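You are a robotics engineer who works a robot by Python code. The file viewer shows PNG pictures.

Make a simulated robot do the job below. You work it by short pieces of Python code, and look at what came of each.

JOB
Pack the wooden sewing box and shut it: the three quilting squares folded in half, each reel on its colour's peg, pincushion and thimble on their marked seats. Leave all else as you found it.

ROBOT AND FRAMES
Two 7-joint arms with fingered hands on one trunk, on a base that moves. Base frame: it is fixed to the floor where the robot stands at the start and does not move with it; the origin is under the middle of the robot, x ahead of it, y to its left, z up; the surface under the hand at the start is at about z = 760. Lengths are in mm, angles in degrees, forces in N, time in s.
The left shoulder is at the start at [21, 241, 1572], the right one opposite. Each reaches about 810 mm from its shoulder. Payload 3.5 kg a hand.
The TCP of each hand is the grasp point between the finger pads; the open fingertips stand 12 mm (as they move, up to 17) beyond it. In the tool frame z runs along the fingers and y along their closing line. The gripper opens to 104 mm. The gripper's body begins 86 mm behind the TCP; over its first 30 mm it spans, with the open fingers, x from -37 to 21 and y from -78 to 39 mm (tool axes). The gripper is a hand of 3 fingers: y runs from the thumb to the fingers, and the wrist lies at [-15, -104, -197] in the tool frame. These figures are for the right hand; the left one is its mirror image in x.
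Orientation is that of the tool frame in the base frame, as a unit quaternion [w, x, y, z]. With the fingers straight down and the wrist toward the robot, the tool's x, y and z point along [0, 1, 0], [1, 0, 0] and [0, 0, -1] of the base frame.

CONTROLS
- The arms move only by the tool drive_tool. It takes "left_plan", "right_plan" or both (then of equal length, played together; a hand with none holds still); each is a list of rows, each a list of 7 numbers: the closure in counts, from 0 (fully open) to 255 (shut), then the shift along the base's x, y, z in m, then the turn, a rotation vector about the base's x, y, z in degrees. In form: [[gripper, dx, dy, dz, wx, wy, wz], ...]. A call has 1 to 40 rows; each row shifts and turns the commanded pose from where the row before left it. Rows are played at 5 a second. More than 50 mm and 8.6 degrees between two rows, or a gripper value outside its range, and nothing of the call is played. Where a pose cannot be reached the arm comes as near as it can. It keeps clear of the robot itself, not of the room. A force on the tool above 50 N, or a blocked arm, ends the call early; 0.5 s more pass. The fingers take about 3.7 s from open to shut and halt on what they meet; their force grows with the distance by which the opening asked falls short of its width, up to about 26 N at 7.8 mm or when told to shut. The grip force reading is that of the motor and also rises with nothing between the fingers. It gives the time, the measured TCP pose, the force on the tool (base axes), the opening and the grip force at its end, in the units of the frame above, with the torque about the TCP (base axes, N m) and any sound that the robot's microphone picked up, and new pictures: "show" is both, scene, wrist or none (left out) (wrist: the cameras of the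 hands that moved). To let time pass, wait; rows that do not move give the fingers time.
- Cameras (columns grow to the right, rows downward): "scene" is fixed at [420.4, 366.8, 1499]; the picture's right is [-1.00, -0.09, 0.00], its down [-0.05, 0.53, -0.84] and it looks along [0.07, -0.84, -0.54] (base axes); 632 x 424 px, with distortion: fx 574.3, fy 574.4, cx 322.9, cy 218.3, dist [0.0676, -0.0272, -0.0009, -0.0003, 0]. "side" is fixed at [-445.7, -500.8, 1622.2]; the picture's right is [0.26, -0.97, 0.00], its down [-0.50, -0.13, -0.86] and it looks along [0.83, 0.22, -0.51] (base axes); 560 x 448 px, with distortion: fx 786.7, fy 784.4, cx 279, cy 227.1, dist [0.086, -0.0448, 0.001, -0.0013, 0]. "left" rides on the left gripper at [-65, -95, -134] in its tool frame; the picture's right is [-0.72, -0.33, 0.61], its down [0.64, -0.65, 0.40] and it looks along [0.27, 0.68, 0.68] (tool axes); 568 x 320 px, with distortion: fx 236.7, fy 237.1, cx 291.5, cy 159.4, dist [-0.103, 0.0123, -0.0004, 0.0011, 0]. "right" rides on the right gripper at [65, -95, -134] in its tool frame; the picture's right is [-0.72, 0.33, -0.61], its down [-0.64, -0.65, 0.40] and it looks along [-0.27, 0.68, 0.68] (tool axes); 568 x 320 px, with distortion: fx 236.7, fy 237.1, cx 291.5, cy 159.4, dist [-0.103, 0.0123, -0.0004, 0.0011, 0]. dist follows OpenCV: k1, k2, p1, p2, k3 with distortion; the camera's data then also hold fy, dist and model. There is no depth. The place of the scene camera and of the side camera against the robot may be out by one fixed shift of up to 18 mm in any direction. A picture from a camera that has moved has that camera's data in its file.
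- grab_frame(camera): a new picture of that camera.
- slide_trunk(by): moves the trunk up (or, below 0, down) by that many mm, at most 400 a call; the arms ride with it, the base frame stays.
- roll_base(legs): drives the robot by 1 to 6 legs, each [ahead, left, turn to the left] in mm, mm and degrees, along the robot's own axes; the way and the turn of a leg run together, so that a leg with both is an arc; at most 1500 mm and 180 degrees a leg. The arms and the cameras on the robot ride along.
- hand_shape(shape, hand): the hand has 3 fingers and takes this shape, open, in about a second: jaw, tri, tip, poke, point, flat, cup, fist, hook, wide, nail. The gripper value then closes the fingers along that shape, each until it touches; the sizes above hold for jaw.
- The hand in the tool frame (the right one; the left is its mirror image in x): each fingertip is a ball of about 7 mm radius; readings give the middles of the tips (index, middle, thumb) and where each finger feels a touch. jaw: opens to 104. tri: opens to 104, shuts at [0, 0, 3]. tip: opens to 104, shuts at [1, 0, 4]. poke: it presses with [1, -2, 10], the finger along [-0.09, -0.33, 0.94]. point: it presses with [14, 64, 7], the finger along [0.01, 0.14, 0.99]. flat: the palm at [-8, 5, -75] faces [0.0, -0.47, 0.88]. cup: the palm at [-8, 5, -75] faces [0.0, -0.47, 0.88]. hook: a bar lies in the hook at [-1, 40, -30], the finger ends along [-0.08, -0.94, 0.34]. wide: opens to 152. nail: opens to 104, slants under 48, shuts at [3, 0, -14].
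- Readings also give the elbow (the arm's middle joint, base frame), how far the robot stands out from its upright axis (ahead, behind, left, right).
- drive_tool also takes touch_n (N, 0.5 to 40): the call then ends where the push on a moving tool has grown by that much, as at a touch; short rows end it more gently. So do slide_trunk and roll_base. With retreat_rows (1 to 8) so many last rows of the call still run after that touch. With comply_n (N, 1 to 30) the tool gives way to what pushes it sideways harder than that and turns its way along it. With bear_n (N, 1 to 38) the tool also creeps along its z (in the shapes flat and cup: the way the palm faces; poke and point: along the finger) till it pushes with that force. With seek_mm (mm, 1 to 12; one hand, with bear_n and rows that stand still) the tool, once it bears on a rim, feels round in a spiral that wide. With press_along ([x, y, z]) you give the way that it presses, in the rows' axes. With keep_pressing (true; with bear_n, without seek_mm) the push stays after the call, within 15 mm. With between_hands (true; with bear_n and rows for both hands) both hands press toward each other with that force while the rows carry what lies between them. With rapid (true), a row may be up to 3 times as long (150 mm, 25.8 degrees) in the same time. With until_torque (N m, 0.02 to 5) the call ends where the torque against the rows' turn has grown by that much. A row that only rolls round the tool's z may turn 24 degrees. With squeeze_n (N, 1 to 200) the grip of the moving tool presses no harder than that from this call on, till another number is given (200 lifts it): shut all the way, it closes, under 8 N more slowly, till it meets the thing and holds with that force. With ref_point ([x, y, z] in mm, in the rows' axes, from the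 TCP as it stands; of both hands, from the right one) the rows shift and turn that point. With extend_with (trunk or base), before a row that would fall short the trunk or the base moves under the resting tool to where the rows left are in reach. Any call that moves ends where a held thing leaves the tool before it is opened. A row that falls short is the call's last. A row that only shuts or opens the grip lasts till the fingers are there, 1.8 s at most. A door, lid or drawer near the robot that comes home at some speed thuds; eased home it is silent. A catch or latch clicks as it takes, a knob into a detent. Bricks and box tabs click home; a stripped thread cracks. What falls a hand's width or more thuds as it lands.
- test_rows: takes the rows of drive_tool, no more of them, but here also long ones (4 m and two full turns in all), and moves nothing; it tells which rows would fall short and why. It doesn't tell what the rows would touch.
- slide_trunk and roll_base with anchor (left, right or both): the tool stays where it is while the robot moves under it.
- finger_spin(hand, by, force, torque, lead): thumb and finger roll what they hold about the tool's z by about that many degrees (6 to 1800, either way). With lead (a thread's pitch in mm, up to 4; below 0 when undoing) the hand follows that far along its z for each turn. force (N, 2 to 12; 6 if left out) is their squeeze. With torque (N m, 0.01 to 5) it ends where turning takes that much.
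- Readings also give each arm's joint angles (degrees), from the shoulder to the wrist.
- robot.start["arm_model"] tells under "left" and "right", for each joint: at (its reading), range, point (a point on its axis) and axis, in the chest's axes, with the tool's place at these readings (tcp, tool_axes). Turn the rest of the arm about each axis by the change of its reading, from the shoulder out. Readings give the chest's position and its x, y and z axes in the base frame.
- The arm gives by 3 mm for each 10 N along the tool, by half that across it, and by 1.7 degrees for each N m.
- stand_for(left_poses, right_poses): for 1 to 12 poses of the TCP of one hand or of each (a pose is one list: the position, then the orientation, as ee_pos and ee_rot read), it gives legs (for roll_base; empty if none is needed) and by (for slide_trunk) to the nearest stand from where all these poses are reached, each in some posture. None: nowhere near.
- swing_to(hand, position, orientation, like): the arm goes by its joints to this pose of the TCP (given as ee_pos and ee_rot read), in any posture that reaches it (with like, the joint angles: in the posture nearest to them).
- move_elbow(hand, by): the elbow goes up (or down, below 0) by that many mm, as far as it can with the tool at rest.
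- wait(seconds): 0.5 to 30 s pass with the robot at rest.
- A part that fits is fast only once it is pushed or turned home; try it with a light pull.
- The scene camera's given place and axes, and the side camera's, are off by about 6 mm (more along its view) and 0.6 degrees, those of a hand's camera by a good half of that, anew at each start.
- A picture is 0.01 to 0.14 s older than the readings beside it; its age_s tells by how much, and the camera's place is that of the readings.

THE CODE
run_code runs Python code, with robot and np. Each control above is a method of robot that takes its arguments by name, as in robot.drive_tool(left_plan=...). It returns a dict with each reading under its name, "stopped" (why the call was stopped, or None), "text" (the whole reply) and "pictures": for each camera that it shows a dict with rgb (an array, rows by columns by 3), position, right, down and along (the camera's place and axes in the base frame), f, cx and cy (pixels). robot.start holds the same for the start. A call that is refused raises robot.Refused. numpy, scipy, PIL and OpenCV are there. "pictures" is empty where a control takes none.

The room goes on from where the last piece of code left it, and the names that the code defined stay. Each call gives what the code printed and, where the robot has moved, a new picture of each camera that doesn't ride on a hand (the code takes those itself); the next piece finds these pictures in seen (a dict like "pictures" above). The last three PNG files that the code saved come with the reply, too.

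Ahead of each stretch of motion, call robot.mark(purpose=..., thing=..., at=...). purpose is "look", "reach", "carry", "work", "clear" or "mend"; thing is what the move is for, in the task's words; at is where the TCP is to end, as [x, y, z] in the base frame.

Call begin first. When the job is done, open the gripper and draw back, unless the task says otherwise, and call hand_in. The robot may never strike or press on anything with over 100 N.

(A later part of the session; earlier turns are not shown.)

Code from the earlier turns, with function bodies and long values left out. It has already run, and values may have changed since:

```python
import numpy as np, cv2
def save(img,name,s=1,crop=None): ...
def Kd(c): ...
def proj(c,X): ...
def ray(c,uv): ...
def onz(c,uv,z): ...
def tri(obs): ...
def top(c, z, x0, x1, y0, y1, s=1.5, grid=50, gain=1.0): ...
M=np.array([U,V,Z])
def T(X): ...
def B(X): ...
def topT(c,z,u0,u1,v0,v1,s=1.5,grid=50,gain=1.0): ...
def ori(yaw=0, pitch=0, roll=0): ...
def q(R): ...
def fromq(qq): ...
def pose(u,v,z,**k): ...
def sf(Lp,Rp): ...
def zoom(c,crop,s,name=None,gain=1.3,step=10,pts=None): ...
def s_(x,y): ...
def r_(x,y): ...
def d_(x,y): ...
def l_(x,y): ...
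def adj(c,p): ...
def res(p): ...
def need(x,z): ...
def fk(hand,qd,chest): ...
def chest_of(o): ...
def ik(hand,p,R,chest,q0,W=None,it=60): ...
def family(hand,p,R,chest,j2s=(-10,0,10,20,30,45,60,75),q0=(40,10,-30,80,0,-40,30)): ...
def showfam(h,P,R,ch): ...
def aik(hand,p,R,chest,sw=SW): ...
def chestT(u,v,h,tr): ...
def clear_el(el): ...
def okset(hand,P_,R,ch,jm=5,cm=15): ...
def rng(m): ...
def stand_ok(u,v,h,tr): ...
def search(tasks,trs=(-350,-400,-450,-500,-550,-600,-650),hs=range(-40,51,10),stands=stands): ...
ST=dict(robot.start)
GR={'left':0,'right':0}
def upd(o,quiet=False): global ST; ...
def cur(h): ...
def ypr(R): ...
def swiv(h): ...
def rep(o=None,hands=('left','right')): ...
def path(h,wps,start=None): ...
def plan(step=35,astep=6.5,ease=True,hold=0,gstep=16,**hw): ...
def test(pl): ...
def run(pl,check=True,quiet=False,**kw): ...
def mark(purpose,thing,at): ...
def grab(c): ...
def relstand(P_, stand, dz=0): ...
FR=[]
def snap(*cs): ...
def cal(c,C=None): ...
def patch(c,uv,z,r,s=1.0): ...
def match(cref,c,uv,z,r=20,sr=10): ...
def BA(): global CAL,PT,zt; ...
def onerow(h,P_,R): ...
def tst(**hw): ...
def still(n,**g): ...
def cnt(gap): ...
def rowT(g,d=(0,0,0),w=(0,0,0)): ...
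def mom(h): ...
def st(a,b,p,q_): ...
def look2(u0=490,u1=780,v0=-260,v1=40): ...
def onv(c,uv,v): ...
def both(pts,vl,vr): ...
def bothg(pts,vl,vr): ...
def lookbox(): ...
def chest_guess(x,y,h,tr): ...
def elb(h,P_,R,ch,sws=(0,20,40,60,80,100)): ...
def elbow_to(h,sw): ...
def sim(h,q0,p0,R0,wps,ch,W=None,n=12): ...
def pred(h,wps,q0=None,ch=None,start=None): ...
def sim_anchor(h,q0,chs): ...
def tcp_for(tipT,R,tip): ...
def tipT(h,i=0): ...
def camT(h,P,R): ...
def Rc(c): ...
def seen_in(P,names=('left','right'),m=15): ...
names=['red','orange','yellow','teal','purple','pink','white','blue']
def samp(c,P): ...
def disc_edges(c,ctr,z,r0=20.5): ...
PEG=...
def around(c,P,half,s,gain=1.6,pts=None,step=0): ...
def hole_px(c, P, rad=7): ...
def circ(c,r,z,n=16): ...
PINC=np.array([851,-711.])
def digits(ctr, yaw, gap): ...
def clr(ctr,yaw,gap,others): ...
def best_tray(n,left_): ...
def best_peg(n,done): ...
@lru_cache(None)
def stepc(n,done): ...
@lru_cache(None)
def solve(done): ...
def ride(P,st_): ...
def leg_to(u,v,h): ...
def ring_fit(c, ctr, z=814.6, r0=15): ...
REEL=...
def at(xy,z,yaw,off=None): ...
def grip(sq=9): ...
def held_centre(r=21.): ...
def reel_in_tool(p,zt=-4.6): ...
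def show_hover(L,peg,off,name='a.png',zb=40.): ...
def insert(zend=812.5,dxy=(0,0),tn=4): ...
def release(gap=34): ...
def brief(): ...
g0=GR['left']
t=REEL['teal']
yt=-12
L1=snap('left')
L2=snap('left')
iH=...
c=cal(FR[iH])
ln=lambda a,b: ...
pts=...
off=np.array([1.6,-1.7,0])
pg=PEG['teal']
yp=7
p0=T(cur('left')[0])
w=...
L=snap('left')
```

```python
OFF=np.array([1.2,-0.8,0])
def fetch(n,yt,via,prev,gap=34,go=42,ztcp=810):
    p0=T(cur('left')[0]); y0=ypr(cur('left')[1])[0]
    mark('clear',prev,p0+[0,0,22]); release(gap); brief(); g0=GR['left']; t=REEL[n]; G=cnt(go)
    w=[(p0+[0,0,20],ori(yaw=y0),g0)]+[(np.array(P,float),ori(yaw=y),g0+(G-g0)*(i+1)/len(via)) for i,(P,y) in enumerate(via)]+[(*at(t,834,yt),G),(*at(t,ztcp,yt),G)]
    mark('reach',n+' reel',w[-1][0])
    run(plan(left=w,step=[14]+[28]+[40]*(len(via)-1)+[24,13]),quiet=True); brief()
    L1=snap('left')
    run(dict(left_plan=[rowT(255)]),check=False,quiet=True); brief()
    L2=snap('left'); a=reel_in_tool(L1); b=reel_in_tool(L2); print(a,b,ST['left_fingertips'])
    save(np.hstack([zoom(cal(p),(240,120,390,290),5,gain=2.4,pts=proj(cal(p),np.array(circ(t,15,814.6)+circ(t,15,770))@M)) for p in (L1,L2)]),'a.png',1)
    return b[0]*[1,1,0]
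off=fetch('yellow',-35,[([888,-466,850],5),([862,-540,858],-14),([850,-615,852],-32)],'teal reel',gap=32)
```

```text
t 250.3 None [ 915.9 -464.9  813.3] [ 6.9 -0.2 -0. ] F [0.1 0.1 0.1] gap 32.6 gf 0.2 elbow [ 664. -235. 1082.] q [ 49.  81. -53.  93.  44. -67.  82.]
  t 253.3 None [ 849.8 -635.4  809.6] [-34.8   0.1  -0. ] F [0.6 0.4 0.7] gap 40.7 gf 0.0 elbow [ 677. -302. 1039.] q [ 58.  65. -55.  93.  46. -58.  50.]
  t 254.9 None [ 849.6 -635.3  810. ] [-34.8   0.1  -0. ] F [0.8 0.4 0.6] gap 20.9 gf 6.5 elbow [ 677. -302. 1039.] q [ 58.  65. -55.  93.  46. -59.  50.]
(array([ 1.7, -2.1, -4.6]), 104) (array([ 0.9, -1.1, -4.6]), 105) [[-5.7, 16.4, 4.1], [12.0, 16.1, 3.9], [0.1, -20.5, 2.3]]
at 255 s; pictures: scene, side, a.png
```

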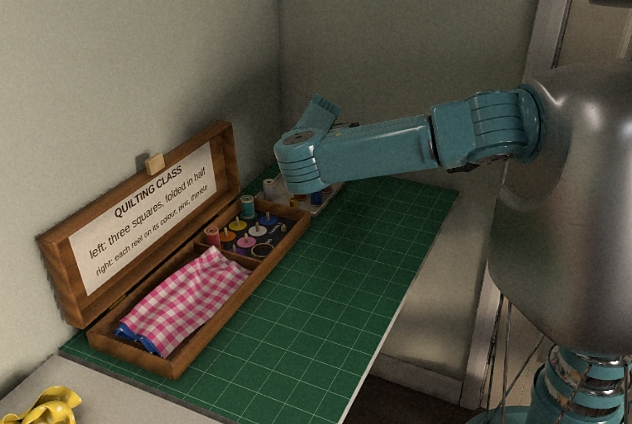

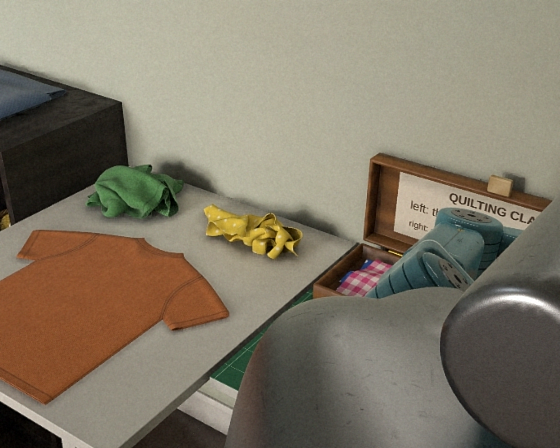

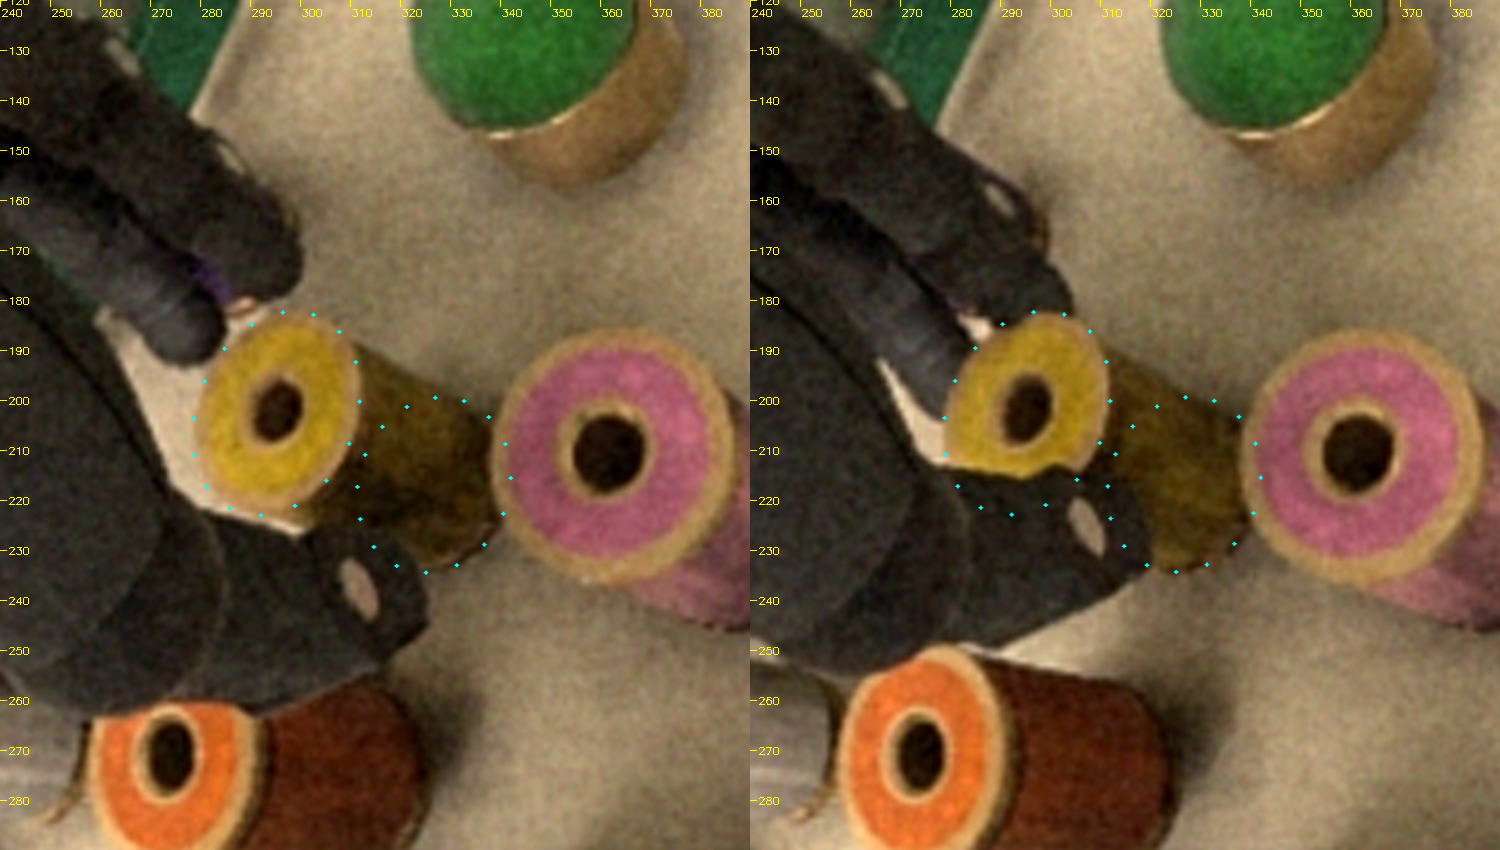

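```python
DONE=['red','teal']
def obstacles(skip):
    ob=[(PEG[m] if m in DONE else np.array(REEL[m]),15,816.5 if m in DONE else 814.8,m) for m in names if m!=skip]
    ob+=[(PEG[m],4,797,m+' peg') for m in names if m not in DONE and m!=skip]
    return ob+[(PINC,19,809,'pincushion')]
def path_clear(pl,skip,r=15,below=40,obs=None):
    p=T(cur('left')[0]); worst=(99,None)
    for row in pl['left_plan']:
        d=T(np.array(row[1:4])*1000)
        for t in (.25,.5,.75,1):
            x=p+d*t
            for c,ro,top_,m in (obstacles(skip) if obs is None else obs):
                g=np.hypot(max(0,np.linalg.norm(x[:2]-c)-r-ro),max(0,x[2]-below-top_))
                if g<worst[0]: worst=(round(g,1),m,x.round())
        p=p+d
    return worst
def put(n,yp,via,off,zend=813,lift=34):
    pg=PEG[n]; p0=T(cur('left')[0]); y0=ypr(cur('left')[1])[0]
    w=[(p0+[0,0,lift],ori(yaw=y0))]+[(np.array(P,float),ori(yaw=y)) for P,y in via]+[at(pg,845,yp,off)]
    pl=plan(left=w,step=[18,28]+[40]*(len(via)-2)+[30,15]); wc=path_clear(pl,n); print('clearance',wc,len(pl['left_plan']))
    assert wc[0]>5
    mark('carry',n+' reel',at(pg,zend,yp,off)[0])
    run(pl,quiet=True); brief()
    L=snap('left'); show_hover(L,pg,off,'a.png')
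    p=T(cur('left')[0]); e=at(pg,845,yp,off)[0]-p
    d=zend-p[2]; k=int(np.ceil(abs(d)/5)); e=e*(np.hypot(*e[:2])>.7)
    run(dict(left_plan=[rowT(255,(e[0]*(i==0),e[1]*(i==0),d/k)) for i in range(k)]),touch_n=4,quiet=True); brief()
    L=snap('left'); show_hover(L,pg,off,'b.png')
    if ST['stopped'] is None: DONE.append(n)
put('yellow',-15,[([856,-608,870],-33),([868,-490,874],-22),([902,-421,860],-15)],off)
```

```text
clearance (np.float64(9.3), 'orange', array([ 853., -620.,  862.])) 12
  t 257.7 None [ 914.2 -416.6  844.4] [-14.8   0.2   0.2] F [0.2 0.2 0.5] gap 20.7 gf 5.4 elbow [ 638. -187. 1147.] q [ 47.  97. -58.  96.  59. -42.  59.]
  t 259.5 None [ 914.  -417.3  813.1] [-14.8   0.4   0.2] F [0.1 0.  0.4] gap 21.1 gf 6.2 elbow [ 643. -194. 1134.] q [ 45.  94. -61.  94.  55. -39.  63.]
at 260 s; pictures: scene, side, a.png, b.png
```

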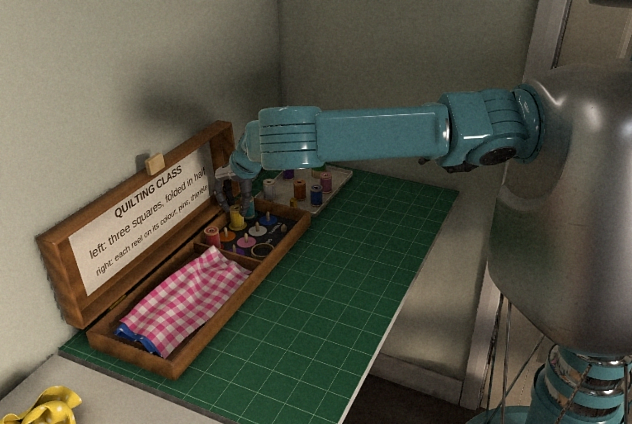

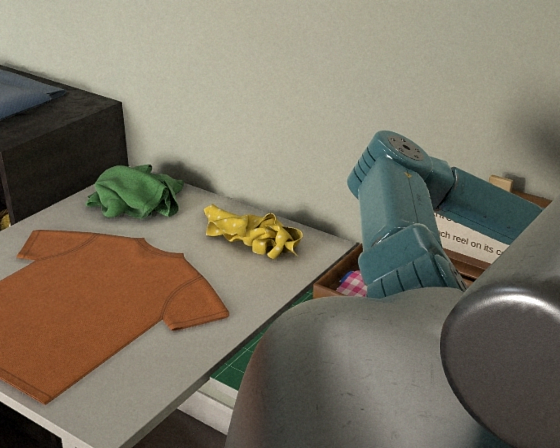

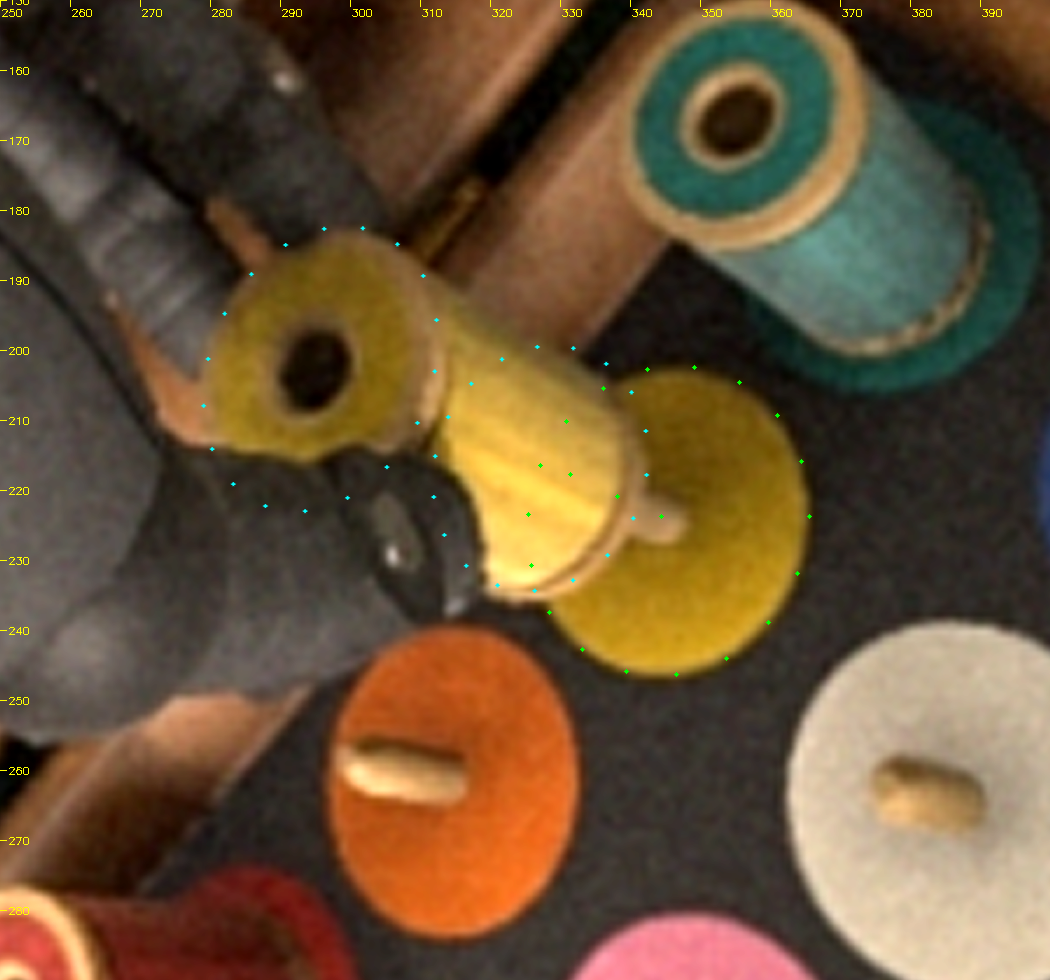

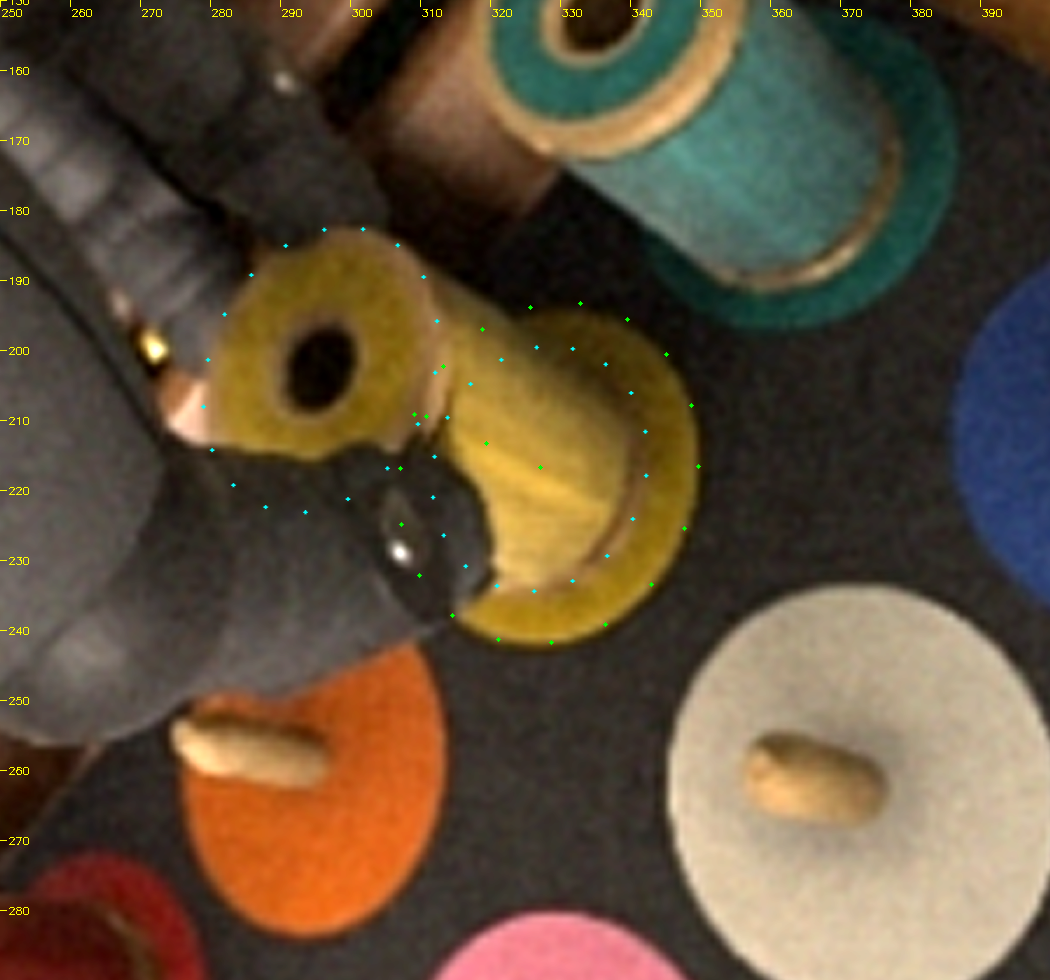

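```python
def tray_clr(n,go=42):
    oth=[(np.array(REEL[m]),15) for m in names if m!=n and m not in DONE]+[(PINC,15)]
    print(n,'tray',{y:int(clr(REEL[n],y,go,oth)) for y in range(-70,11,10)},'peg',{y:int(clr(PEG[n],y,34,[(PEG[m],15) for m in DONE])) for y in range(-65,1,5)})
tray_clr('orange')
off=fetch('orange',-55,[([892,-428,850],-20),([858,-505,858],-38),([844,-570,850],-53)],'yellow reel',gap=32)
```

```text
orange tray {-70: 19, -60: 14, -50: 8, -40: 3, -30: -1, -20: -5, -10: -6, 0: -4, 10: -1} peg {-65: -3, -60: -1, -55: 0, -50: 1, -45: 3, -40: 6, -35: 8, -30: 11, -25: 13, -20: 15, -15: 17, -10: 19, -5: 22, 0: 22}
  t 260.9 None [ 914.  -417.2  813.4] [-14.8   0.4   0.2] F [0.8 0.2 0.7] gap 32.0 gf 0.2 elbow [ 643. -194. 1134.] q [ 45.  94. -61.  94.  55. -39.  63.]
  t 263.6 None [ 841.5 -586.2  809.6] [-55.1  -0.5   0.1] F [0.6 0.3 0.6] gap 41.6 gf 0.0 elbow [ 668. -251. 1068.] q [ 52.  77. -54.  95.  67. -43.  19.]
  t 265.2 None [ 841.6 -586.   809.9] [-55.1  -0.5   0.1] F [0.3 0.  0.7] gap 20.9 gf 6.9 elbow [ 668. -251. 1069.] q [ 52.  77. -54.  95.  67. -43.  19.]
(array([ 2.4, -0.7, -4.6]), 62) (array([ 3. , -1.6, -4.6]), 73) [[-6.2, 16.1, 4.1], [11.2, 15.5, 3.9], [-0.6, -20.6, 2.2]]
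at 265 s; pictures: scene, side, a.png
```

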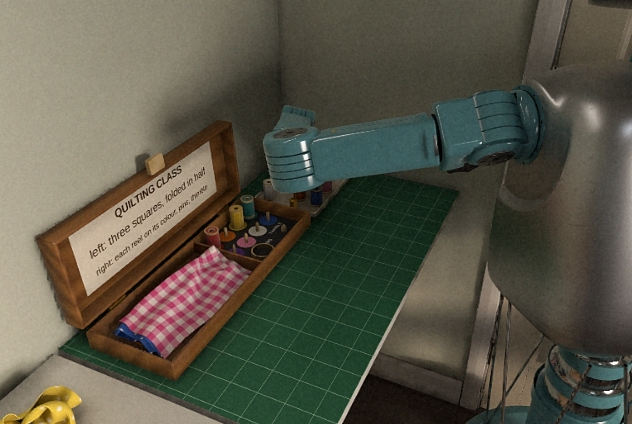

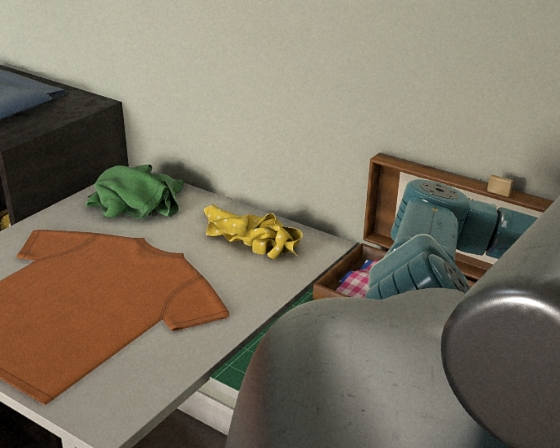

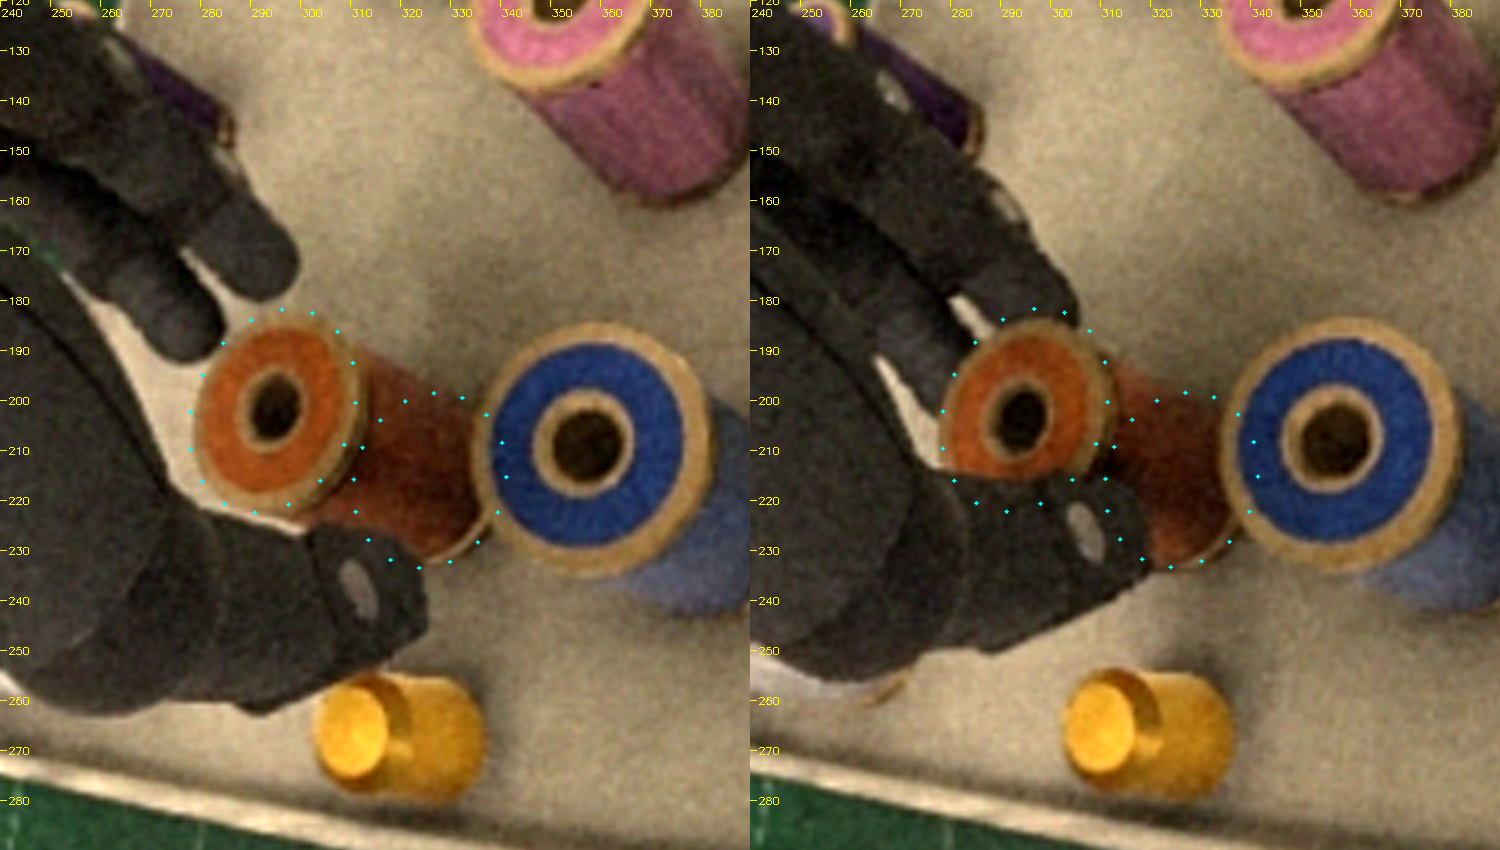

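```python
iThim=len(FR)-2
off=np.array([1.4,-1.6,0])
put('orange',-20,[([846,-562,866],-52),([862,-450,872],-32),([900,-373,860],-20)],off)
```

```text
clearance (np.float64(12.6), 'yellow', array([ 883., -395.,  867.])) 12
  t 268.2 None [ 915.1 -370.5  844.4] [-20.3   0.3  -0.1] F [0.3 0.  0.5] gap 21.2 gf 8.7 elbow [ 622. -172. 1170.] q [ 49. 104. -67.  94.  72. -29.  44.]
  t 270.0 None [ 914.4 -370.3  813.6] [-20.3   0.3  -0.1] F [0.6 0.5 0.5] gap 20.9 gf 8.9 elbow [ 629. -178. 1157.] q [ 47. 101. -70.  92.  66. -26.  49.]
at 270 s; pictures: scene, side, a.png, b.png
```

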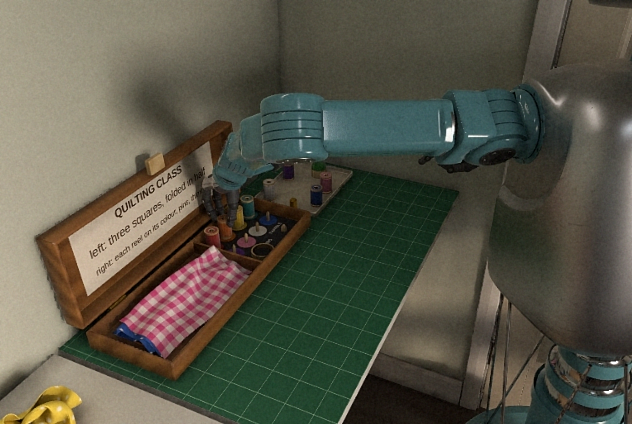

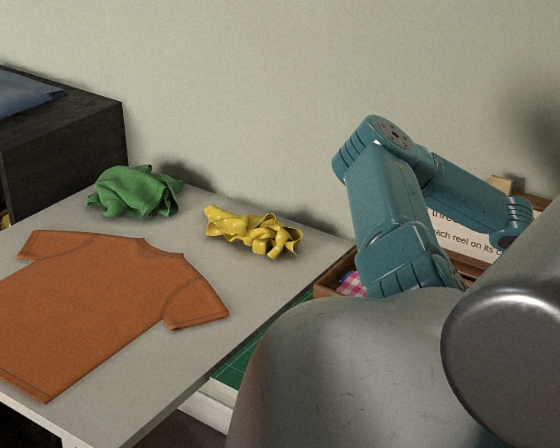

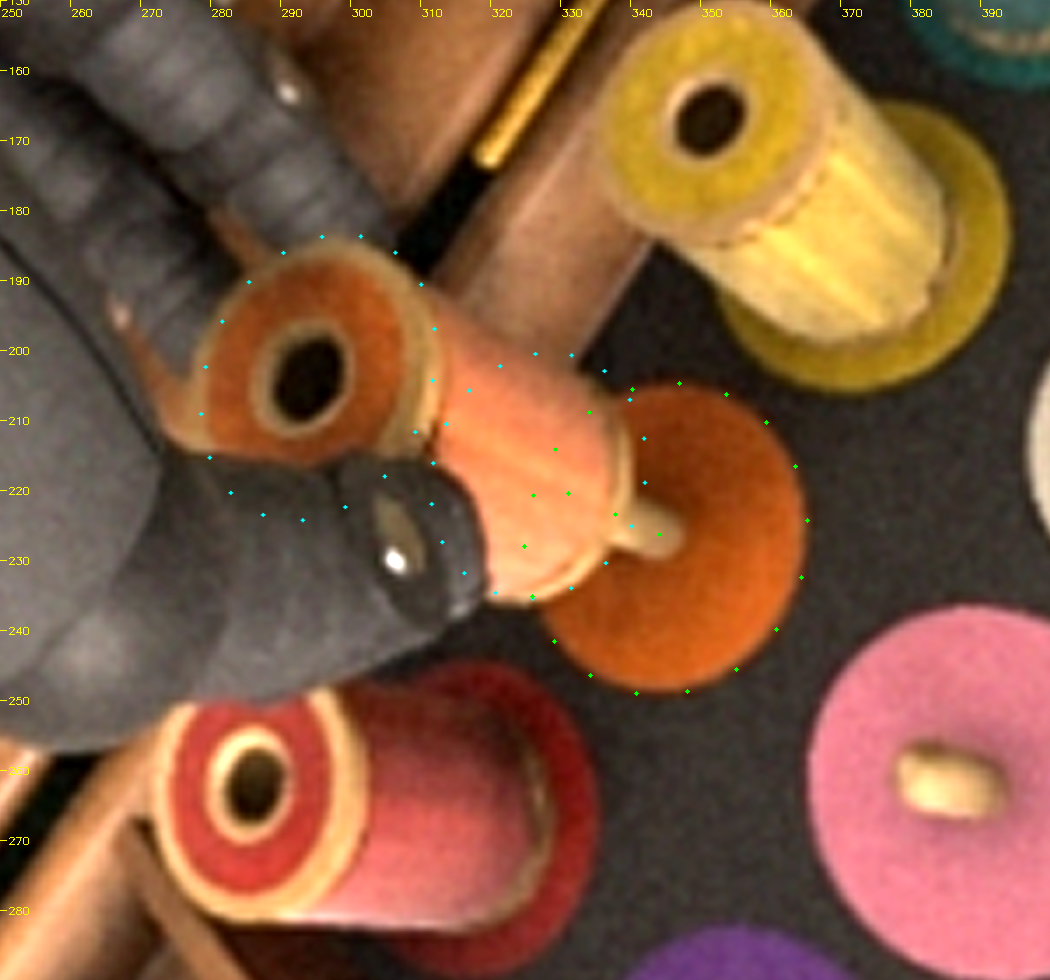

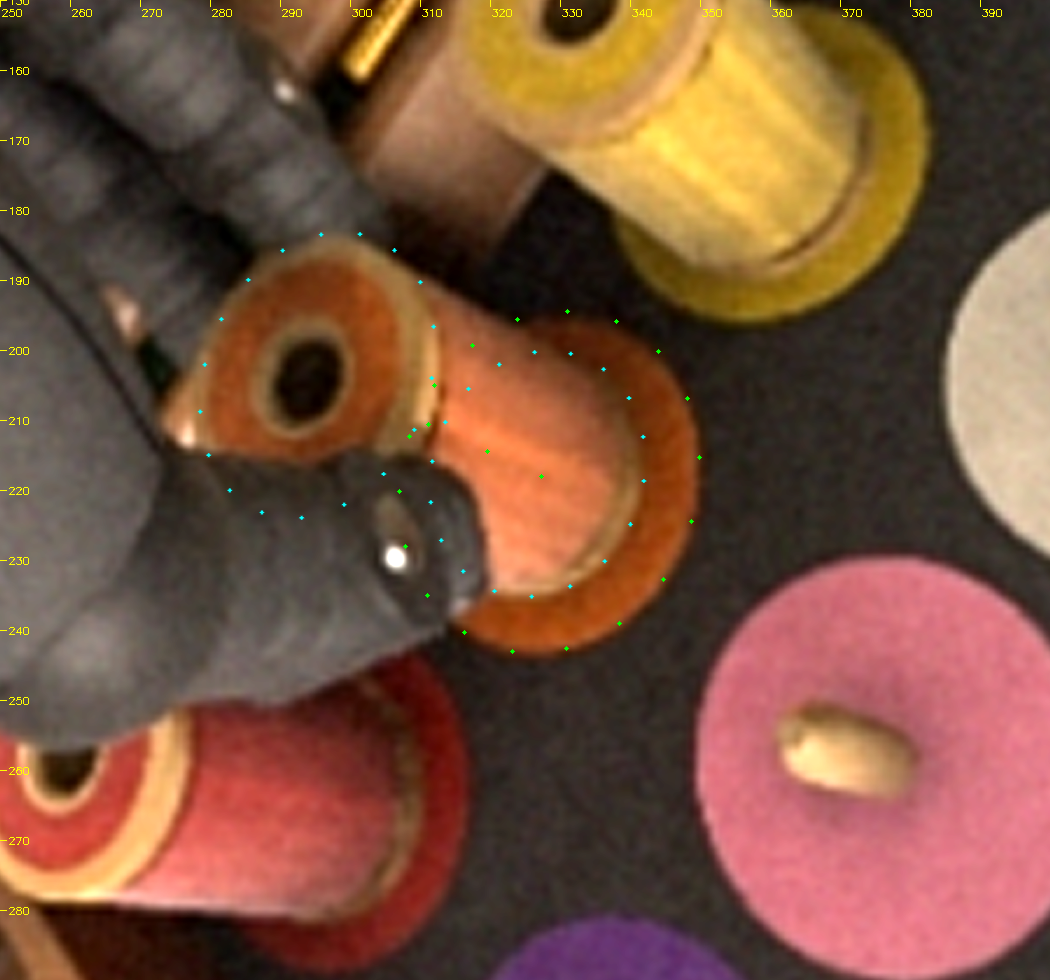

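```python
OFF=np.array([1.6,-1.3,0])
tray_clr('purple')
off=fetch('purple',-45,[([893,-385,850],-23),([872,-500,860],-35),([898,-635,852],-44)],'orange reel',gap=32)
iPinc=len(FR)-2
```

```text
purple tray {-70: 25, -60: 25, -50: 25, -40: 25, -30: 25, -20: 25, -10: 25, 0: 25, 10: 25} peg {-65: 15, -60: 12, -55: 10, -50: 7, -45: 5, -40: 3, -35: 2, -30: 0, -25: 0, -20: 0, -15: 0, -10: 0, -5: 1, 0: 2}
  t 271.2 None [ 914.3 -370.4  813.8] [-20.3   0.3  -0.1] F [0.4 0.  0.6] gap 31.1 gf 0.0 elbow [ 629. -178. 1157.] q [ 47. 101. -70.  92.  66. -26.  49.]
  t 274.3 None [ 914.2 -664.7  809.5] [-44.7  -0.1   0.1] F [ 0.3 -0.1  0.8] gap 43.0 gf 0.0 elbow [ 682. -359. 1029.] q [ 66.  55. -54.  66.  59. -52.  17.]
  t 276.0 None [ 914.2 -664.3  809.8] [-44.7   0.    0.2] F [0.2 0.4 0.9] gap 24.8 gf 8.7 elbow [ 682. -359. 1029.] q [ 66.  55. -54.  66.  59. -52.  17.]
(array([ 1.4, -1.4, -4.6]), 105) (array([ 1.6,  1.4, -4.6]), 76) [[-6.0, 20.2, 2.6], [11.9, 18.1, 4.3], [-1.6, -18.0, 2.5]]
at 276 s; pictures: scene, side, a.png
```

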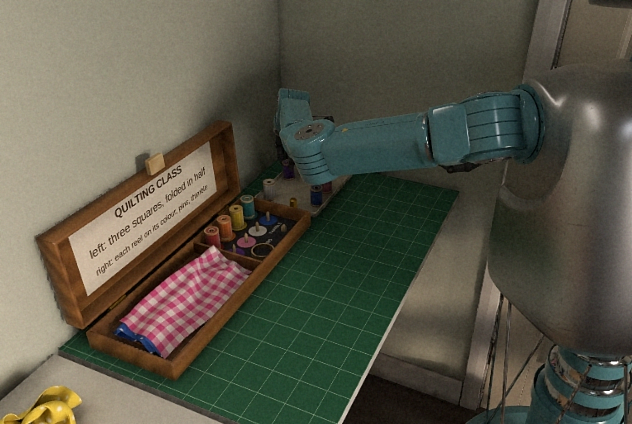

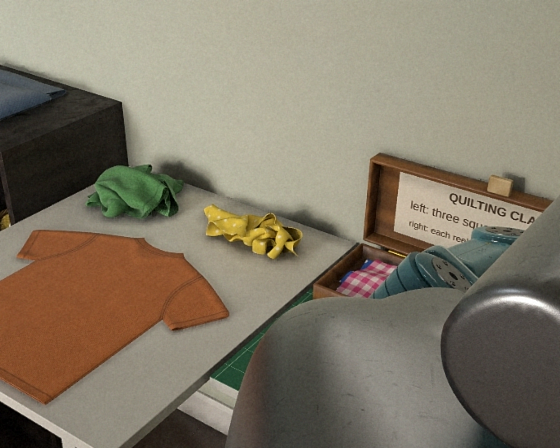

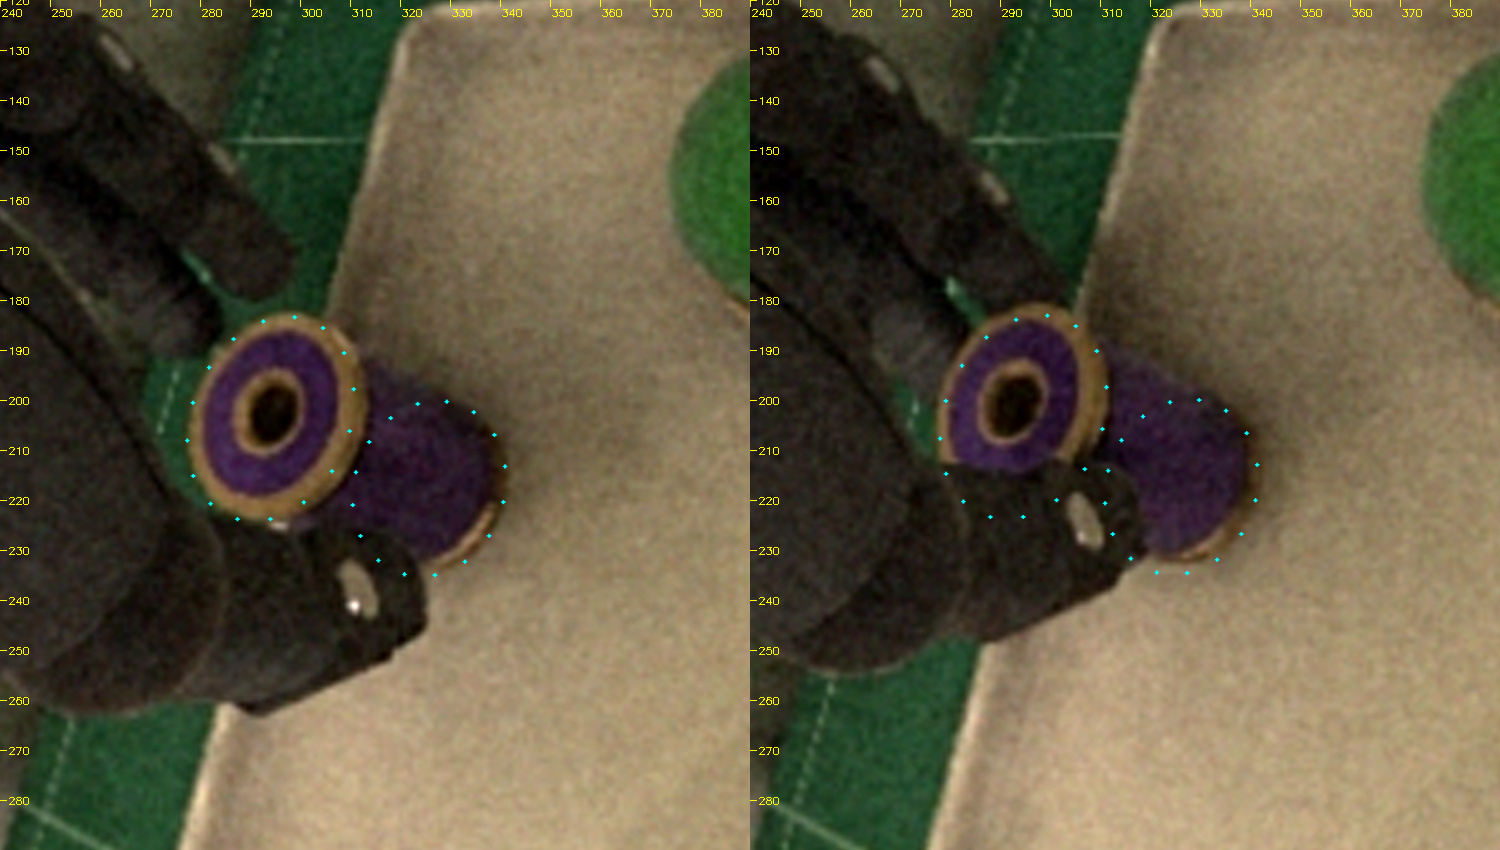

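```python
off=np.array([1.6,1.0,0])
put('purple',-56,[([898,-630,868],-45),([866,-480,872],-50),([861,-345,858],-55)],off,zend=812.3,lift=28)
```

```text
clearance (np.float64(16.1), 'white', array([ 880., -566.,  871.])) 15
  t 279.2 None [ 859.4 -321.3  845.3] [-56.1  -0.2  -0.4] F [-0.1 -0.4  0.2] gap 22.9 gf 9.1 elbow [ 584. -134. 1171.] q [ 70. 111. -90.  90. 135. -32. -51.]
  t 280.9 None [ 859.6 -321.7  812.6] [-56.   -0.2  -0.4] F [-0.1  0.7  2.2] gap 22.9 gf 9.1 elbow [ 594. -140. 1157.] q [ 73. 108. -97.  88. 138. -29. -56.]
at 281 s; pictures: scene, side, a.png, b.png
```

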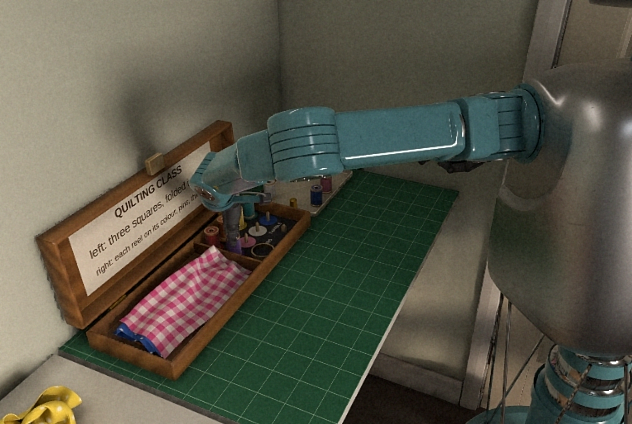

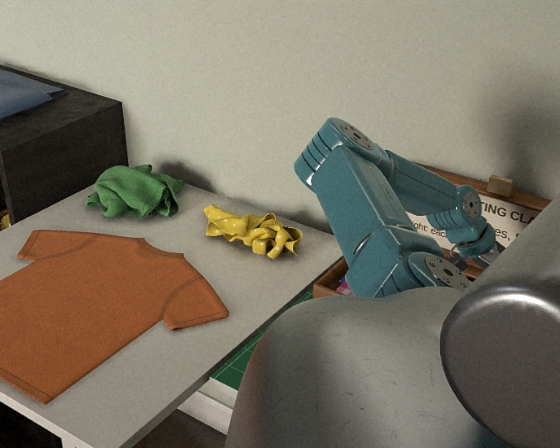

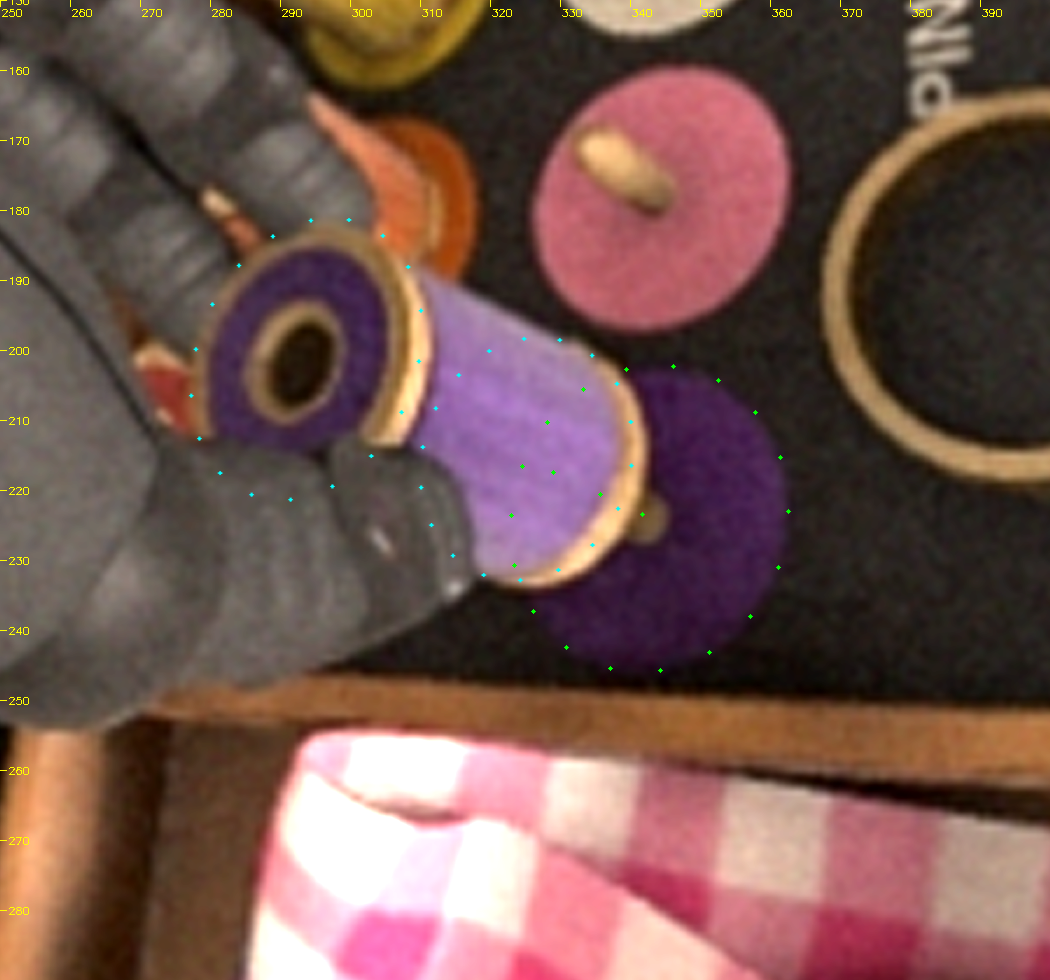

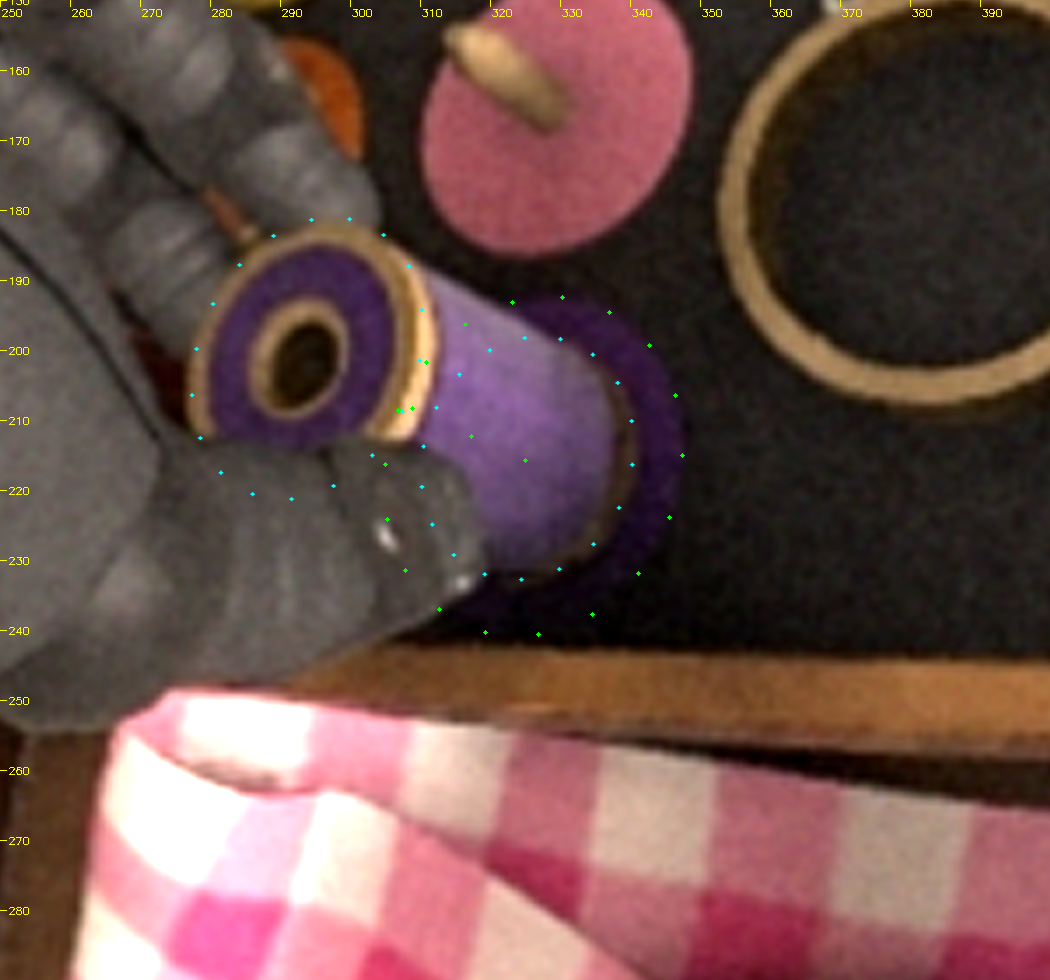

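```python
OFF=np.array([1.4,-0.6,0])
tray_clr('pink')
off=fetch('pink',-46,[([853,-350,850],-55),([828,-490,858],-50),([804,-620,852],-47)],'purple reel',gap=33)
```

```text
pink tray {-70: 13, -60: 17, -50: 22, -40: 25, -30: 25, -20: 25, -10: 25, 0: 25, 10: 25} peg {-65: 3, -60: 5, -55: 7, -50: 7, -45: 5, -40: 3, -35: 2, -30: 0, -25: 0, -20: 0, -15: 0, -10: 0, -5: 1, 0: 2}
  t 282.2 None [ 859.4 -321.5  812.3] [-56.   -0.3  -0.4] F [0.1 0.5 0.7] gap 32.2 gf 0.0 elbow [ 594. -140. 1157.] q [ 73. 108. -97.  88. 138. -29. -56.]
  t 285.4 None [ 799.2 -645.7  809.2] [-46.2  -0.1   0.2] F [0.8 0.3 0.5] gap 41.9 gf 0.1 elbow [ 669. -290. 1023.] q [ 49.  65. -46. 102.  46. -60.  42.]
  t 287.1 None [ 799.1 -645.8  810. ] [-46.2  -0.1   0.1] F [0.3 0.4 0.8] gap 20.3 gf 6.1 elbow [ 669. -290. 1024.] q [ 49.  65. -46. 102.  46. -60.  42.]
(array([ 2.5, -0.1, -4.6]), 118) (array([ 2.2, -2.1, -4.6]), 122) [[-6.2, 17.7, 3.4], [10.8, 15.1, 3.4], [0.2, -20.4, 3.3]]
at 287 s; pictures: scene, side, a.png
```

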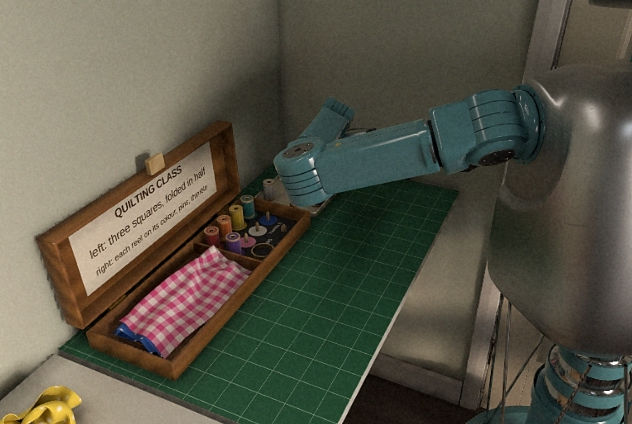

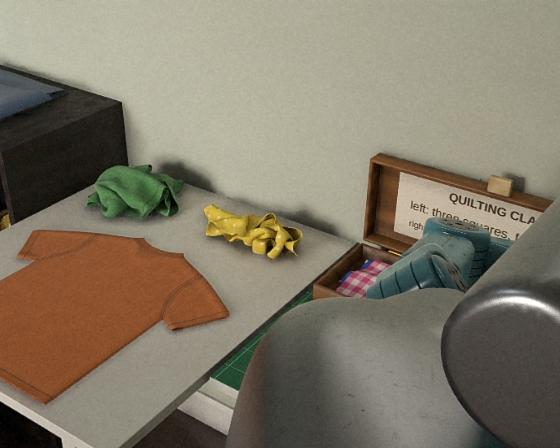

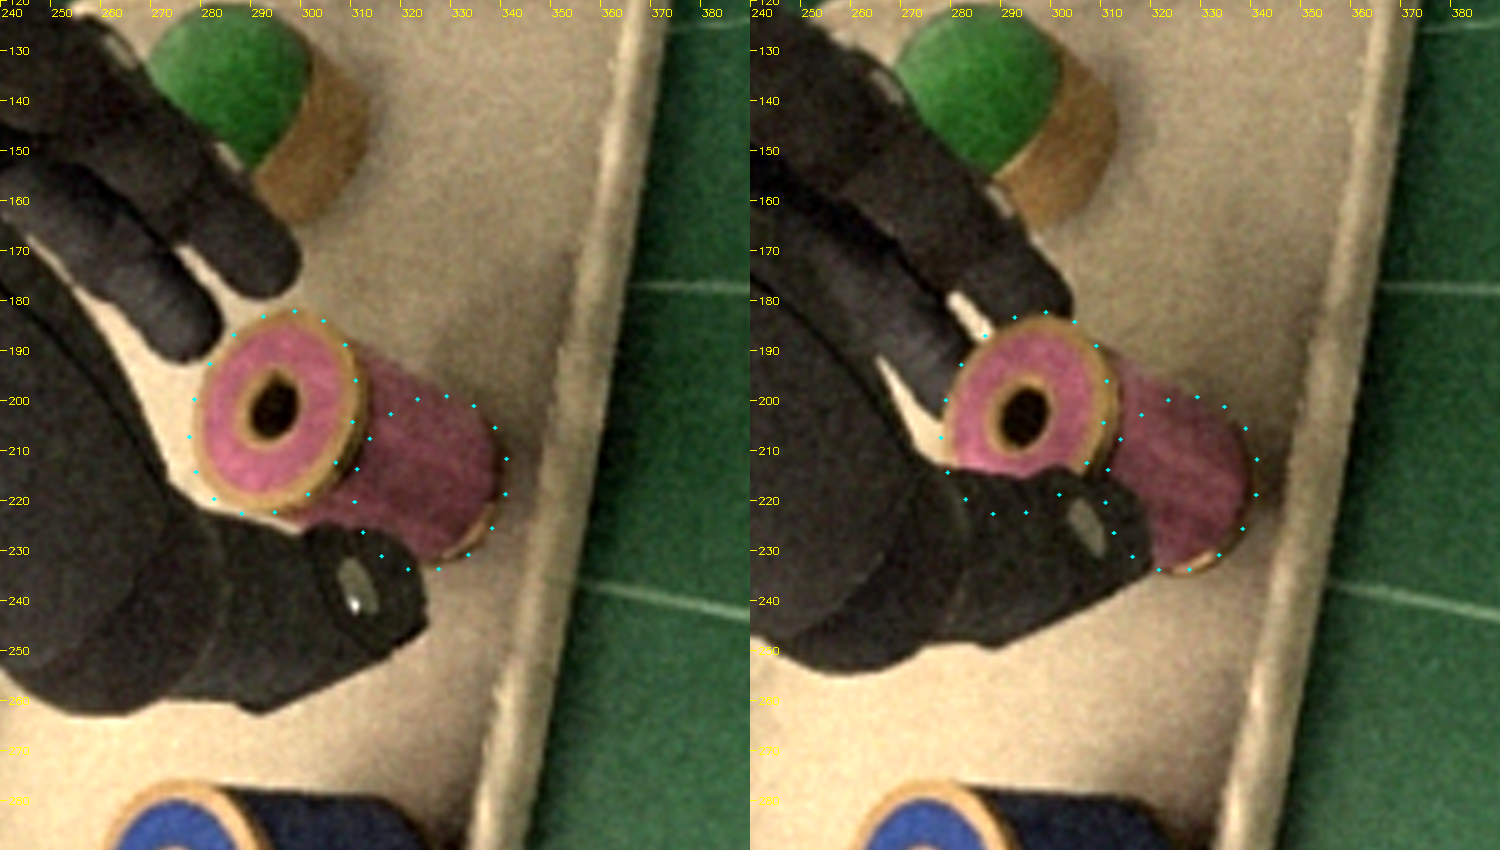

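```python
iPinc2=len(FR)-2
off=np.array([1.3,-1.3,0])
put('pink',-53,[([804,-618,868],-46),([835,-490,872],-50),([859,-388,858],-53)],off,zend=812.6,lift=30)
```

```text
clearance (np.float64(14.3), 'blue', array([ 807., -603.,  869.])) 13
  t 290.1 None [ 861.6 -370.7  844.6] [-52.8  -0.1   0. ] F [0.6 0.5 0.7] gap 20.3 gf 7.7 elbow [ 603. -154. 1182.] q [ 55. 109. -76.  95. 125. -24. -33.]
  t 291.8 None [ 861.7 -370.9  812.6] [-52.9   0.3  -0.2] F [0.5 0.1 1.6] gap 20.3 gf 7.5 elbow [ 611. -159. 1166.] q [ 57. 106. -82.  93. 128. -20. -38.]
at 292 s; pictures: scene, side, a.png, b.png
```

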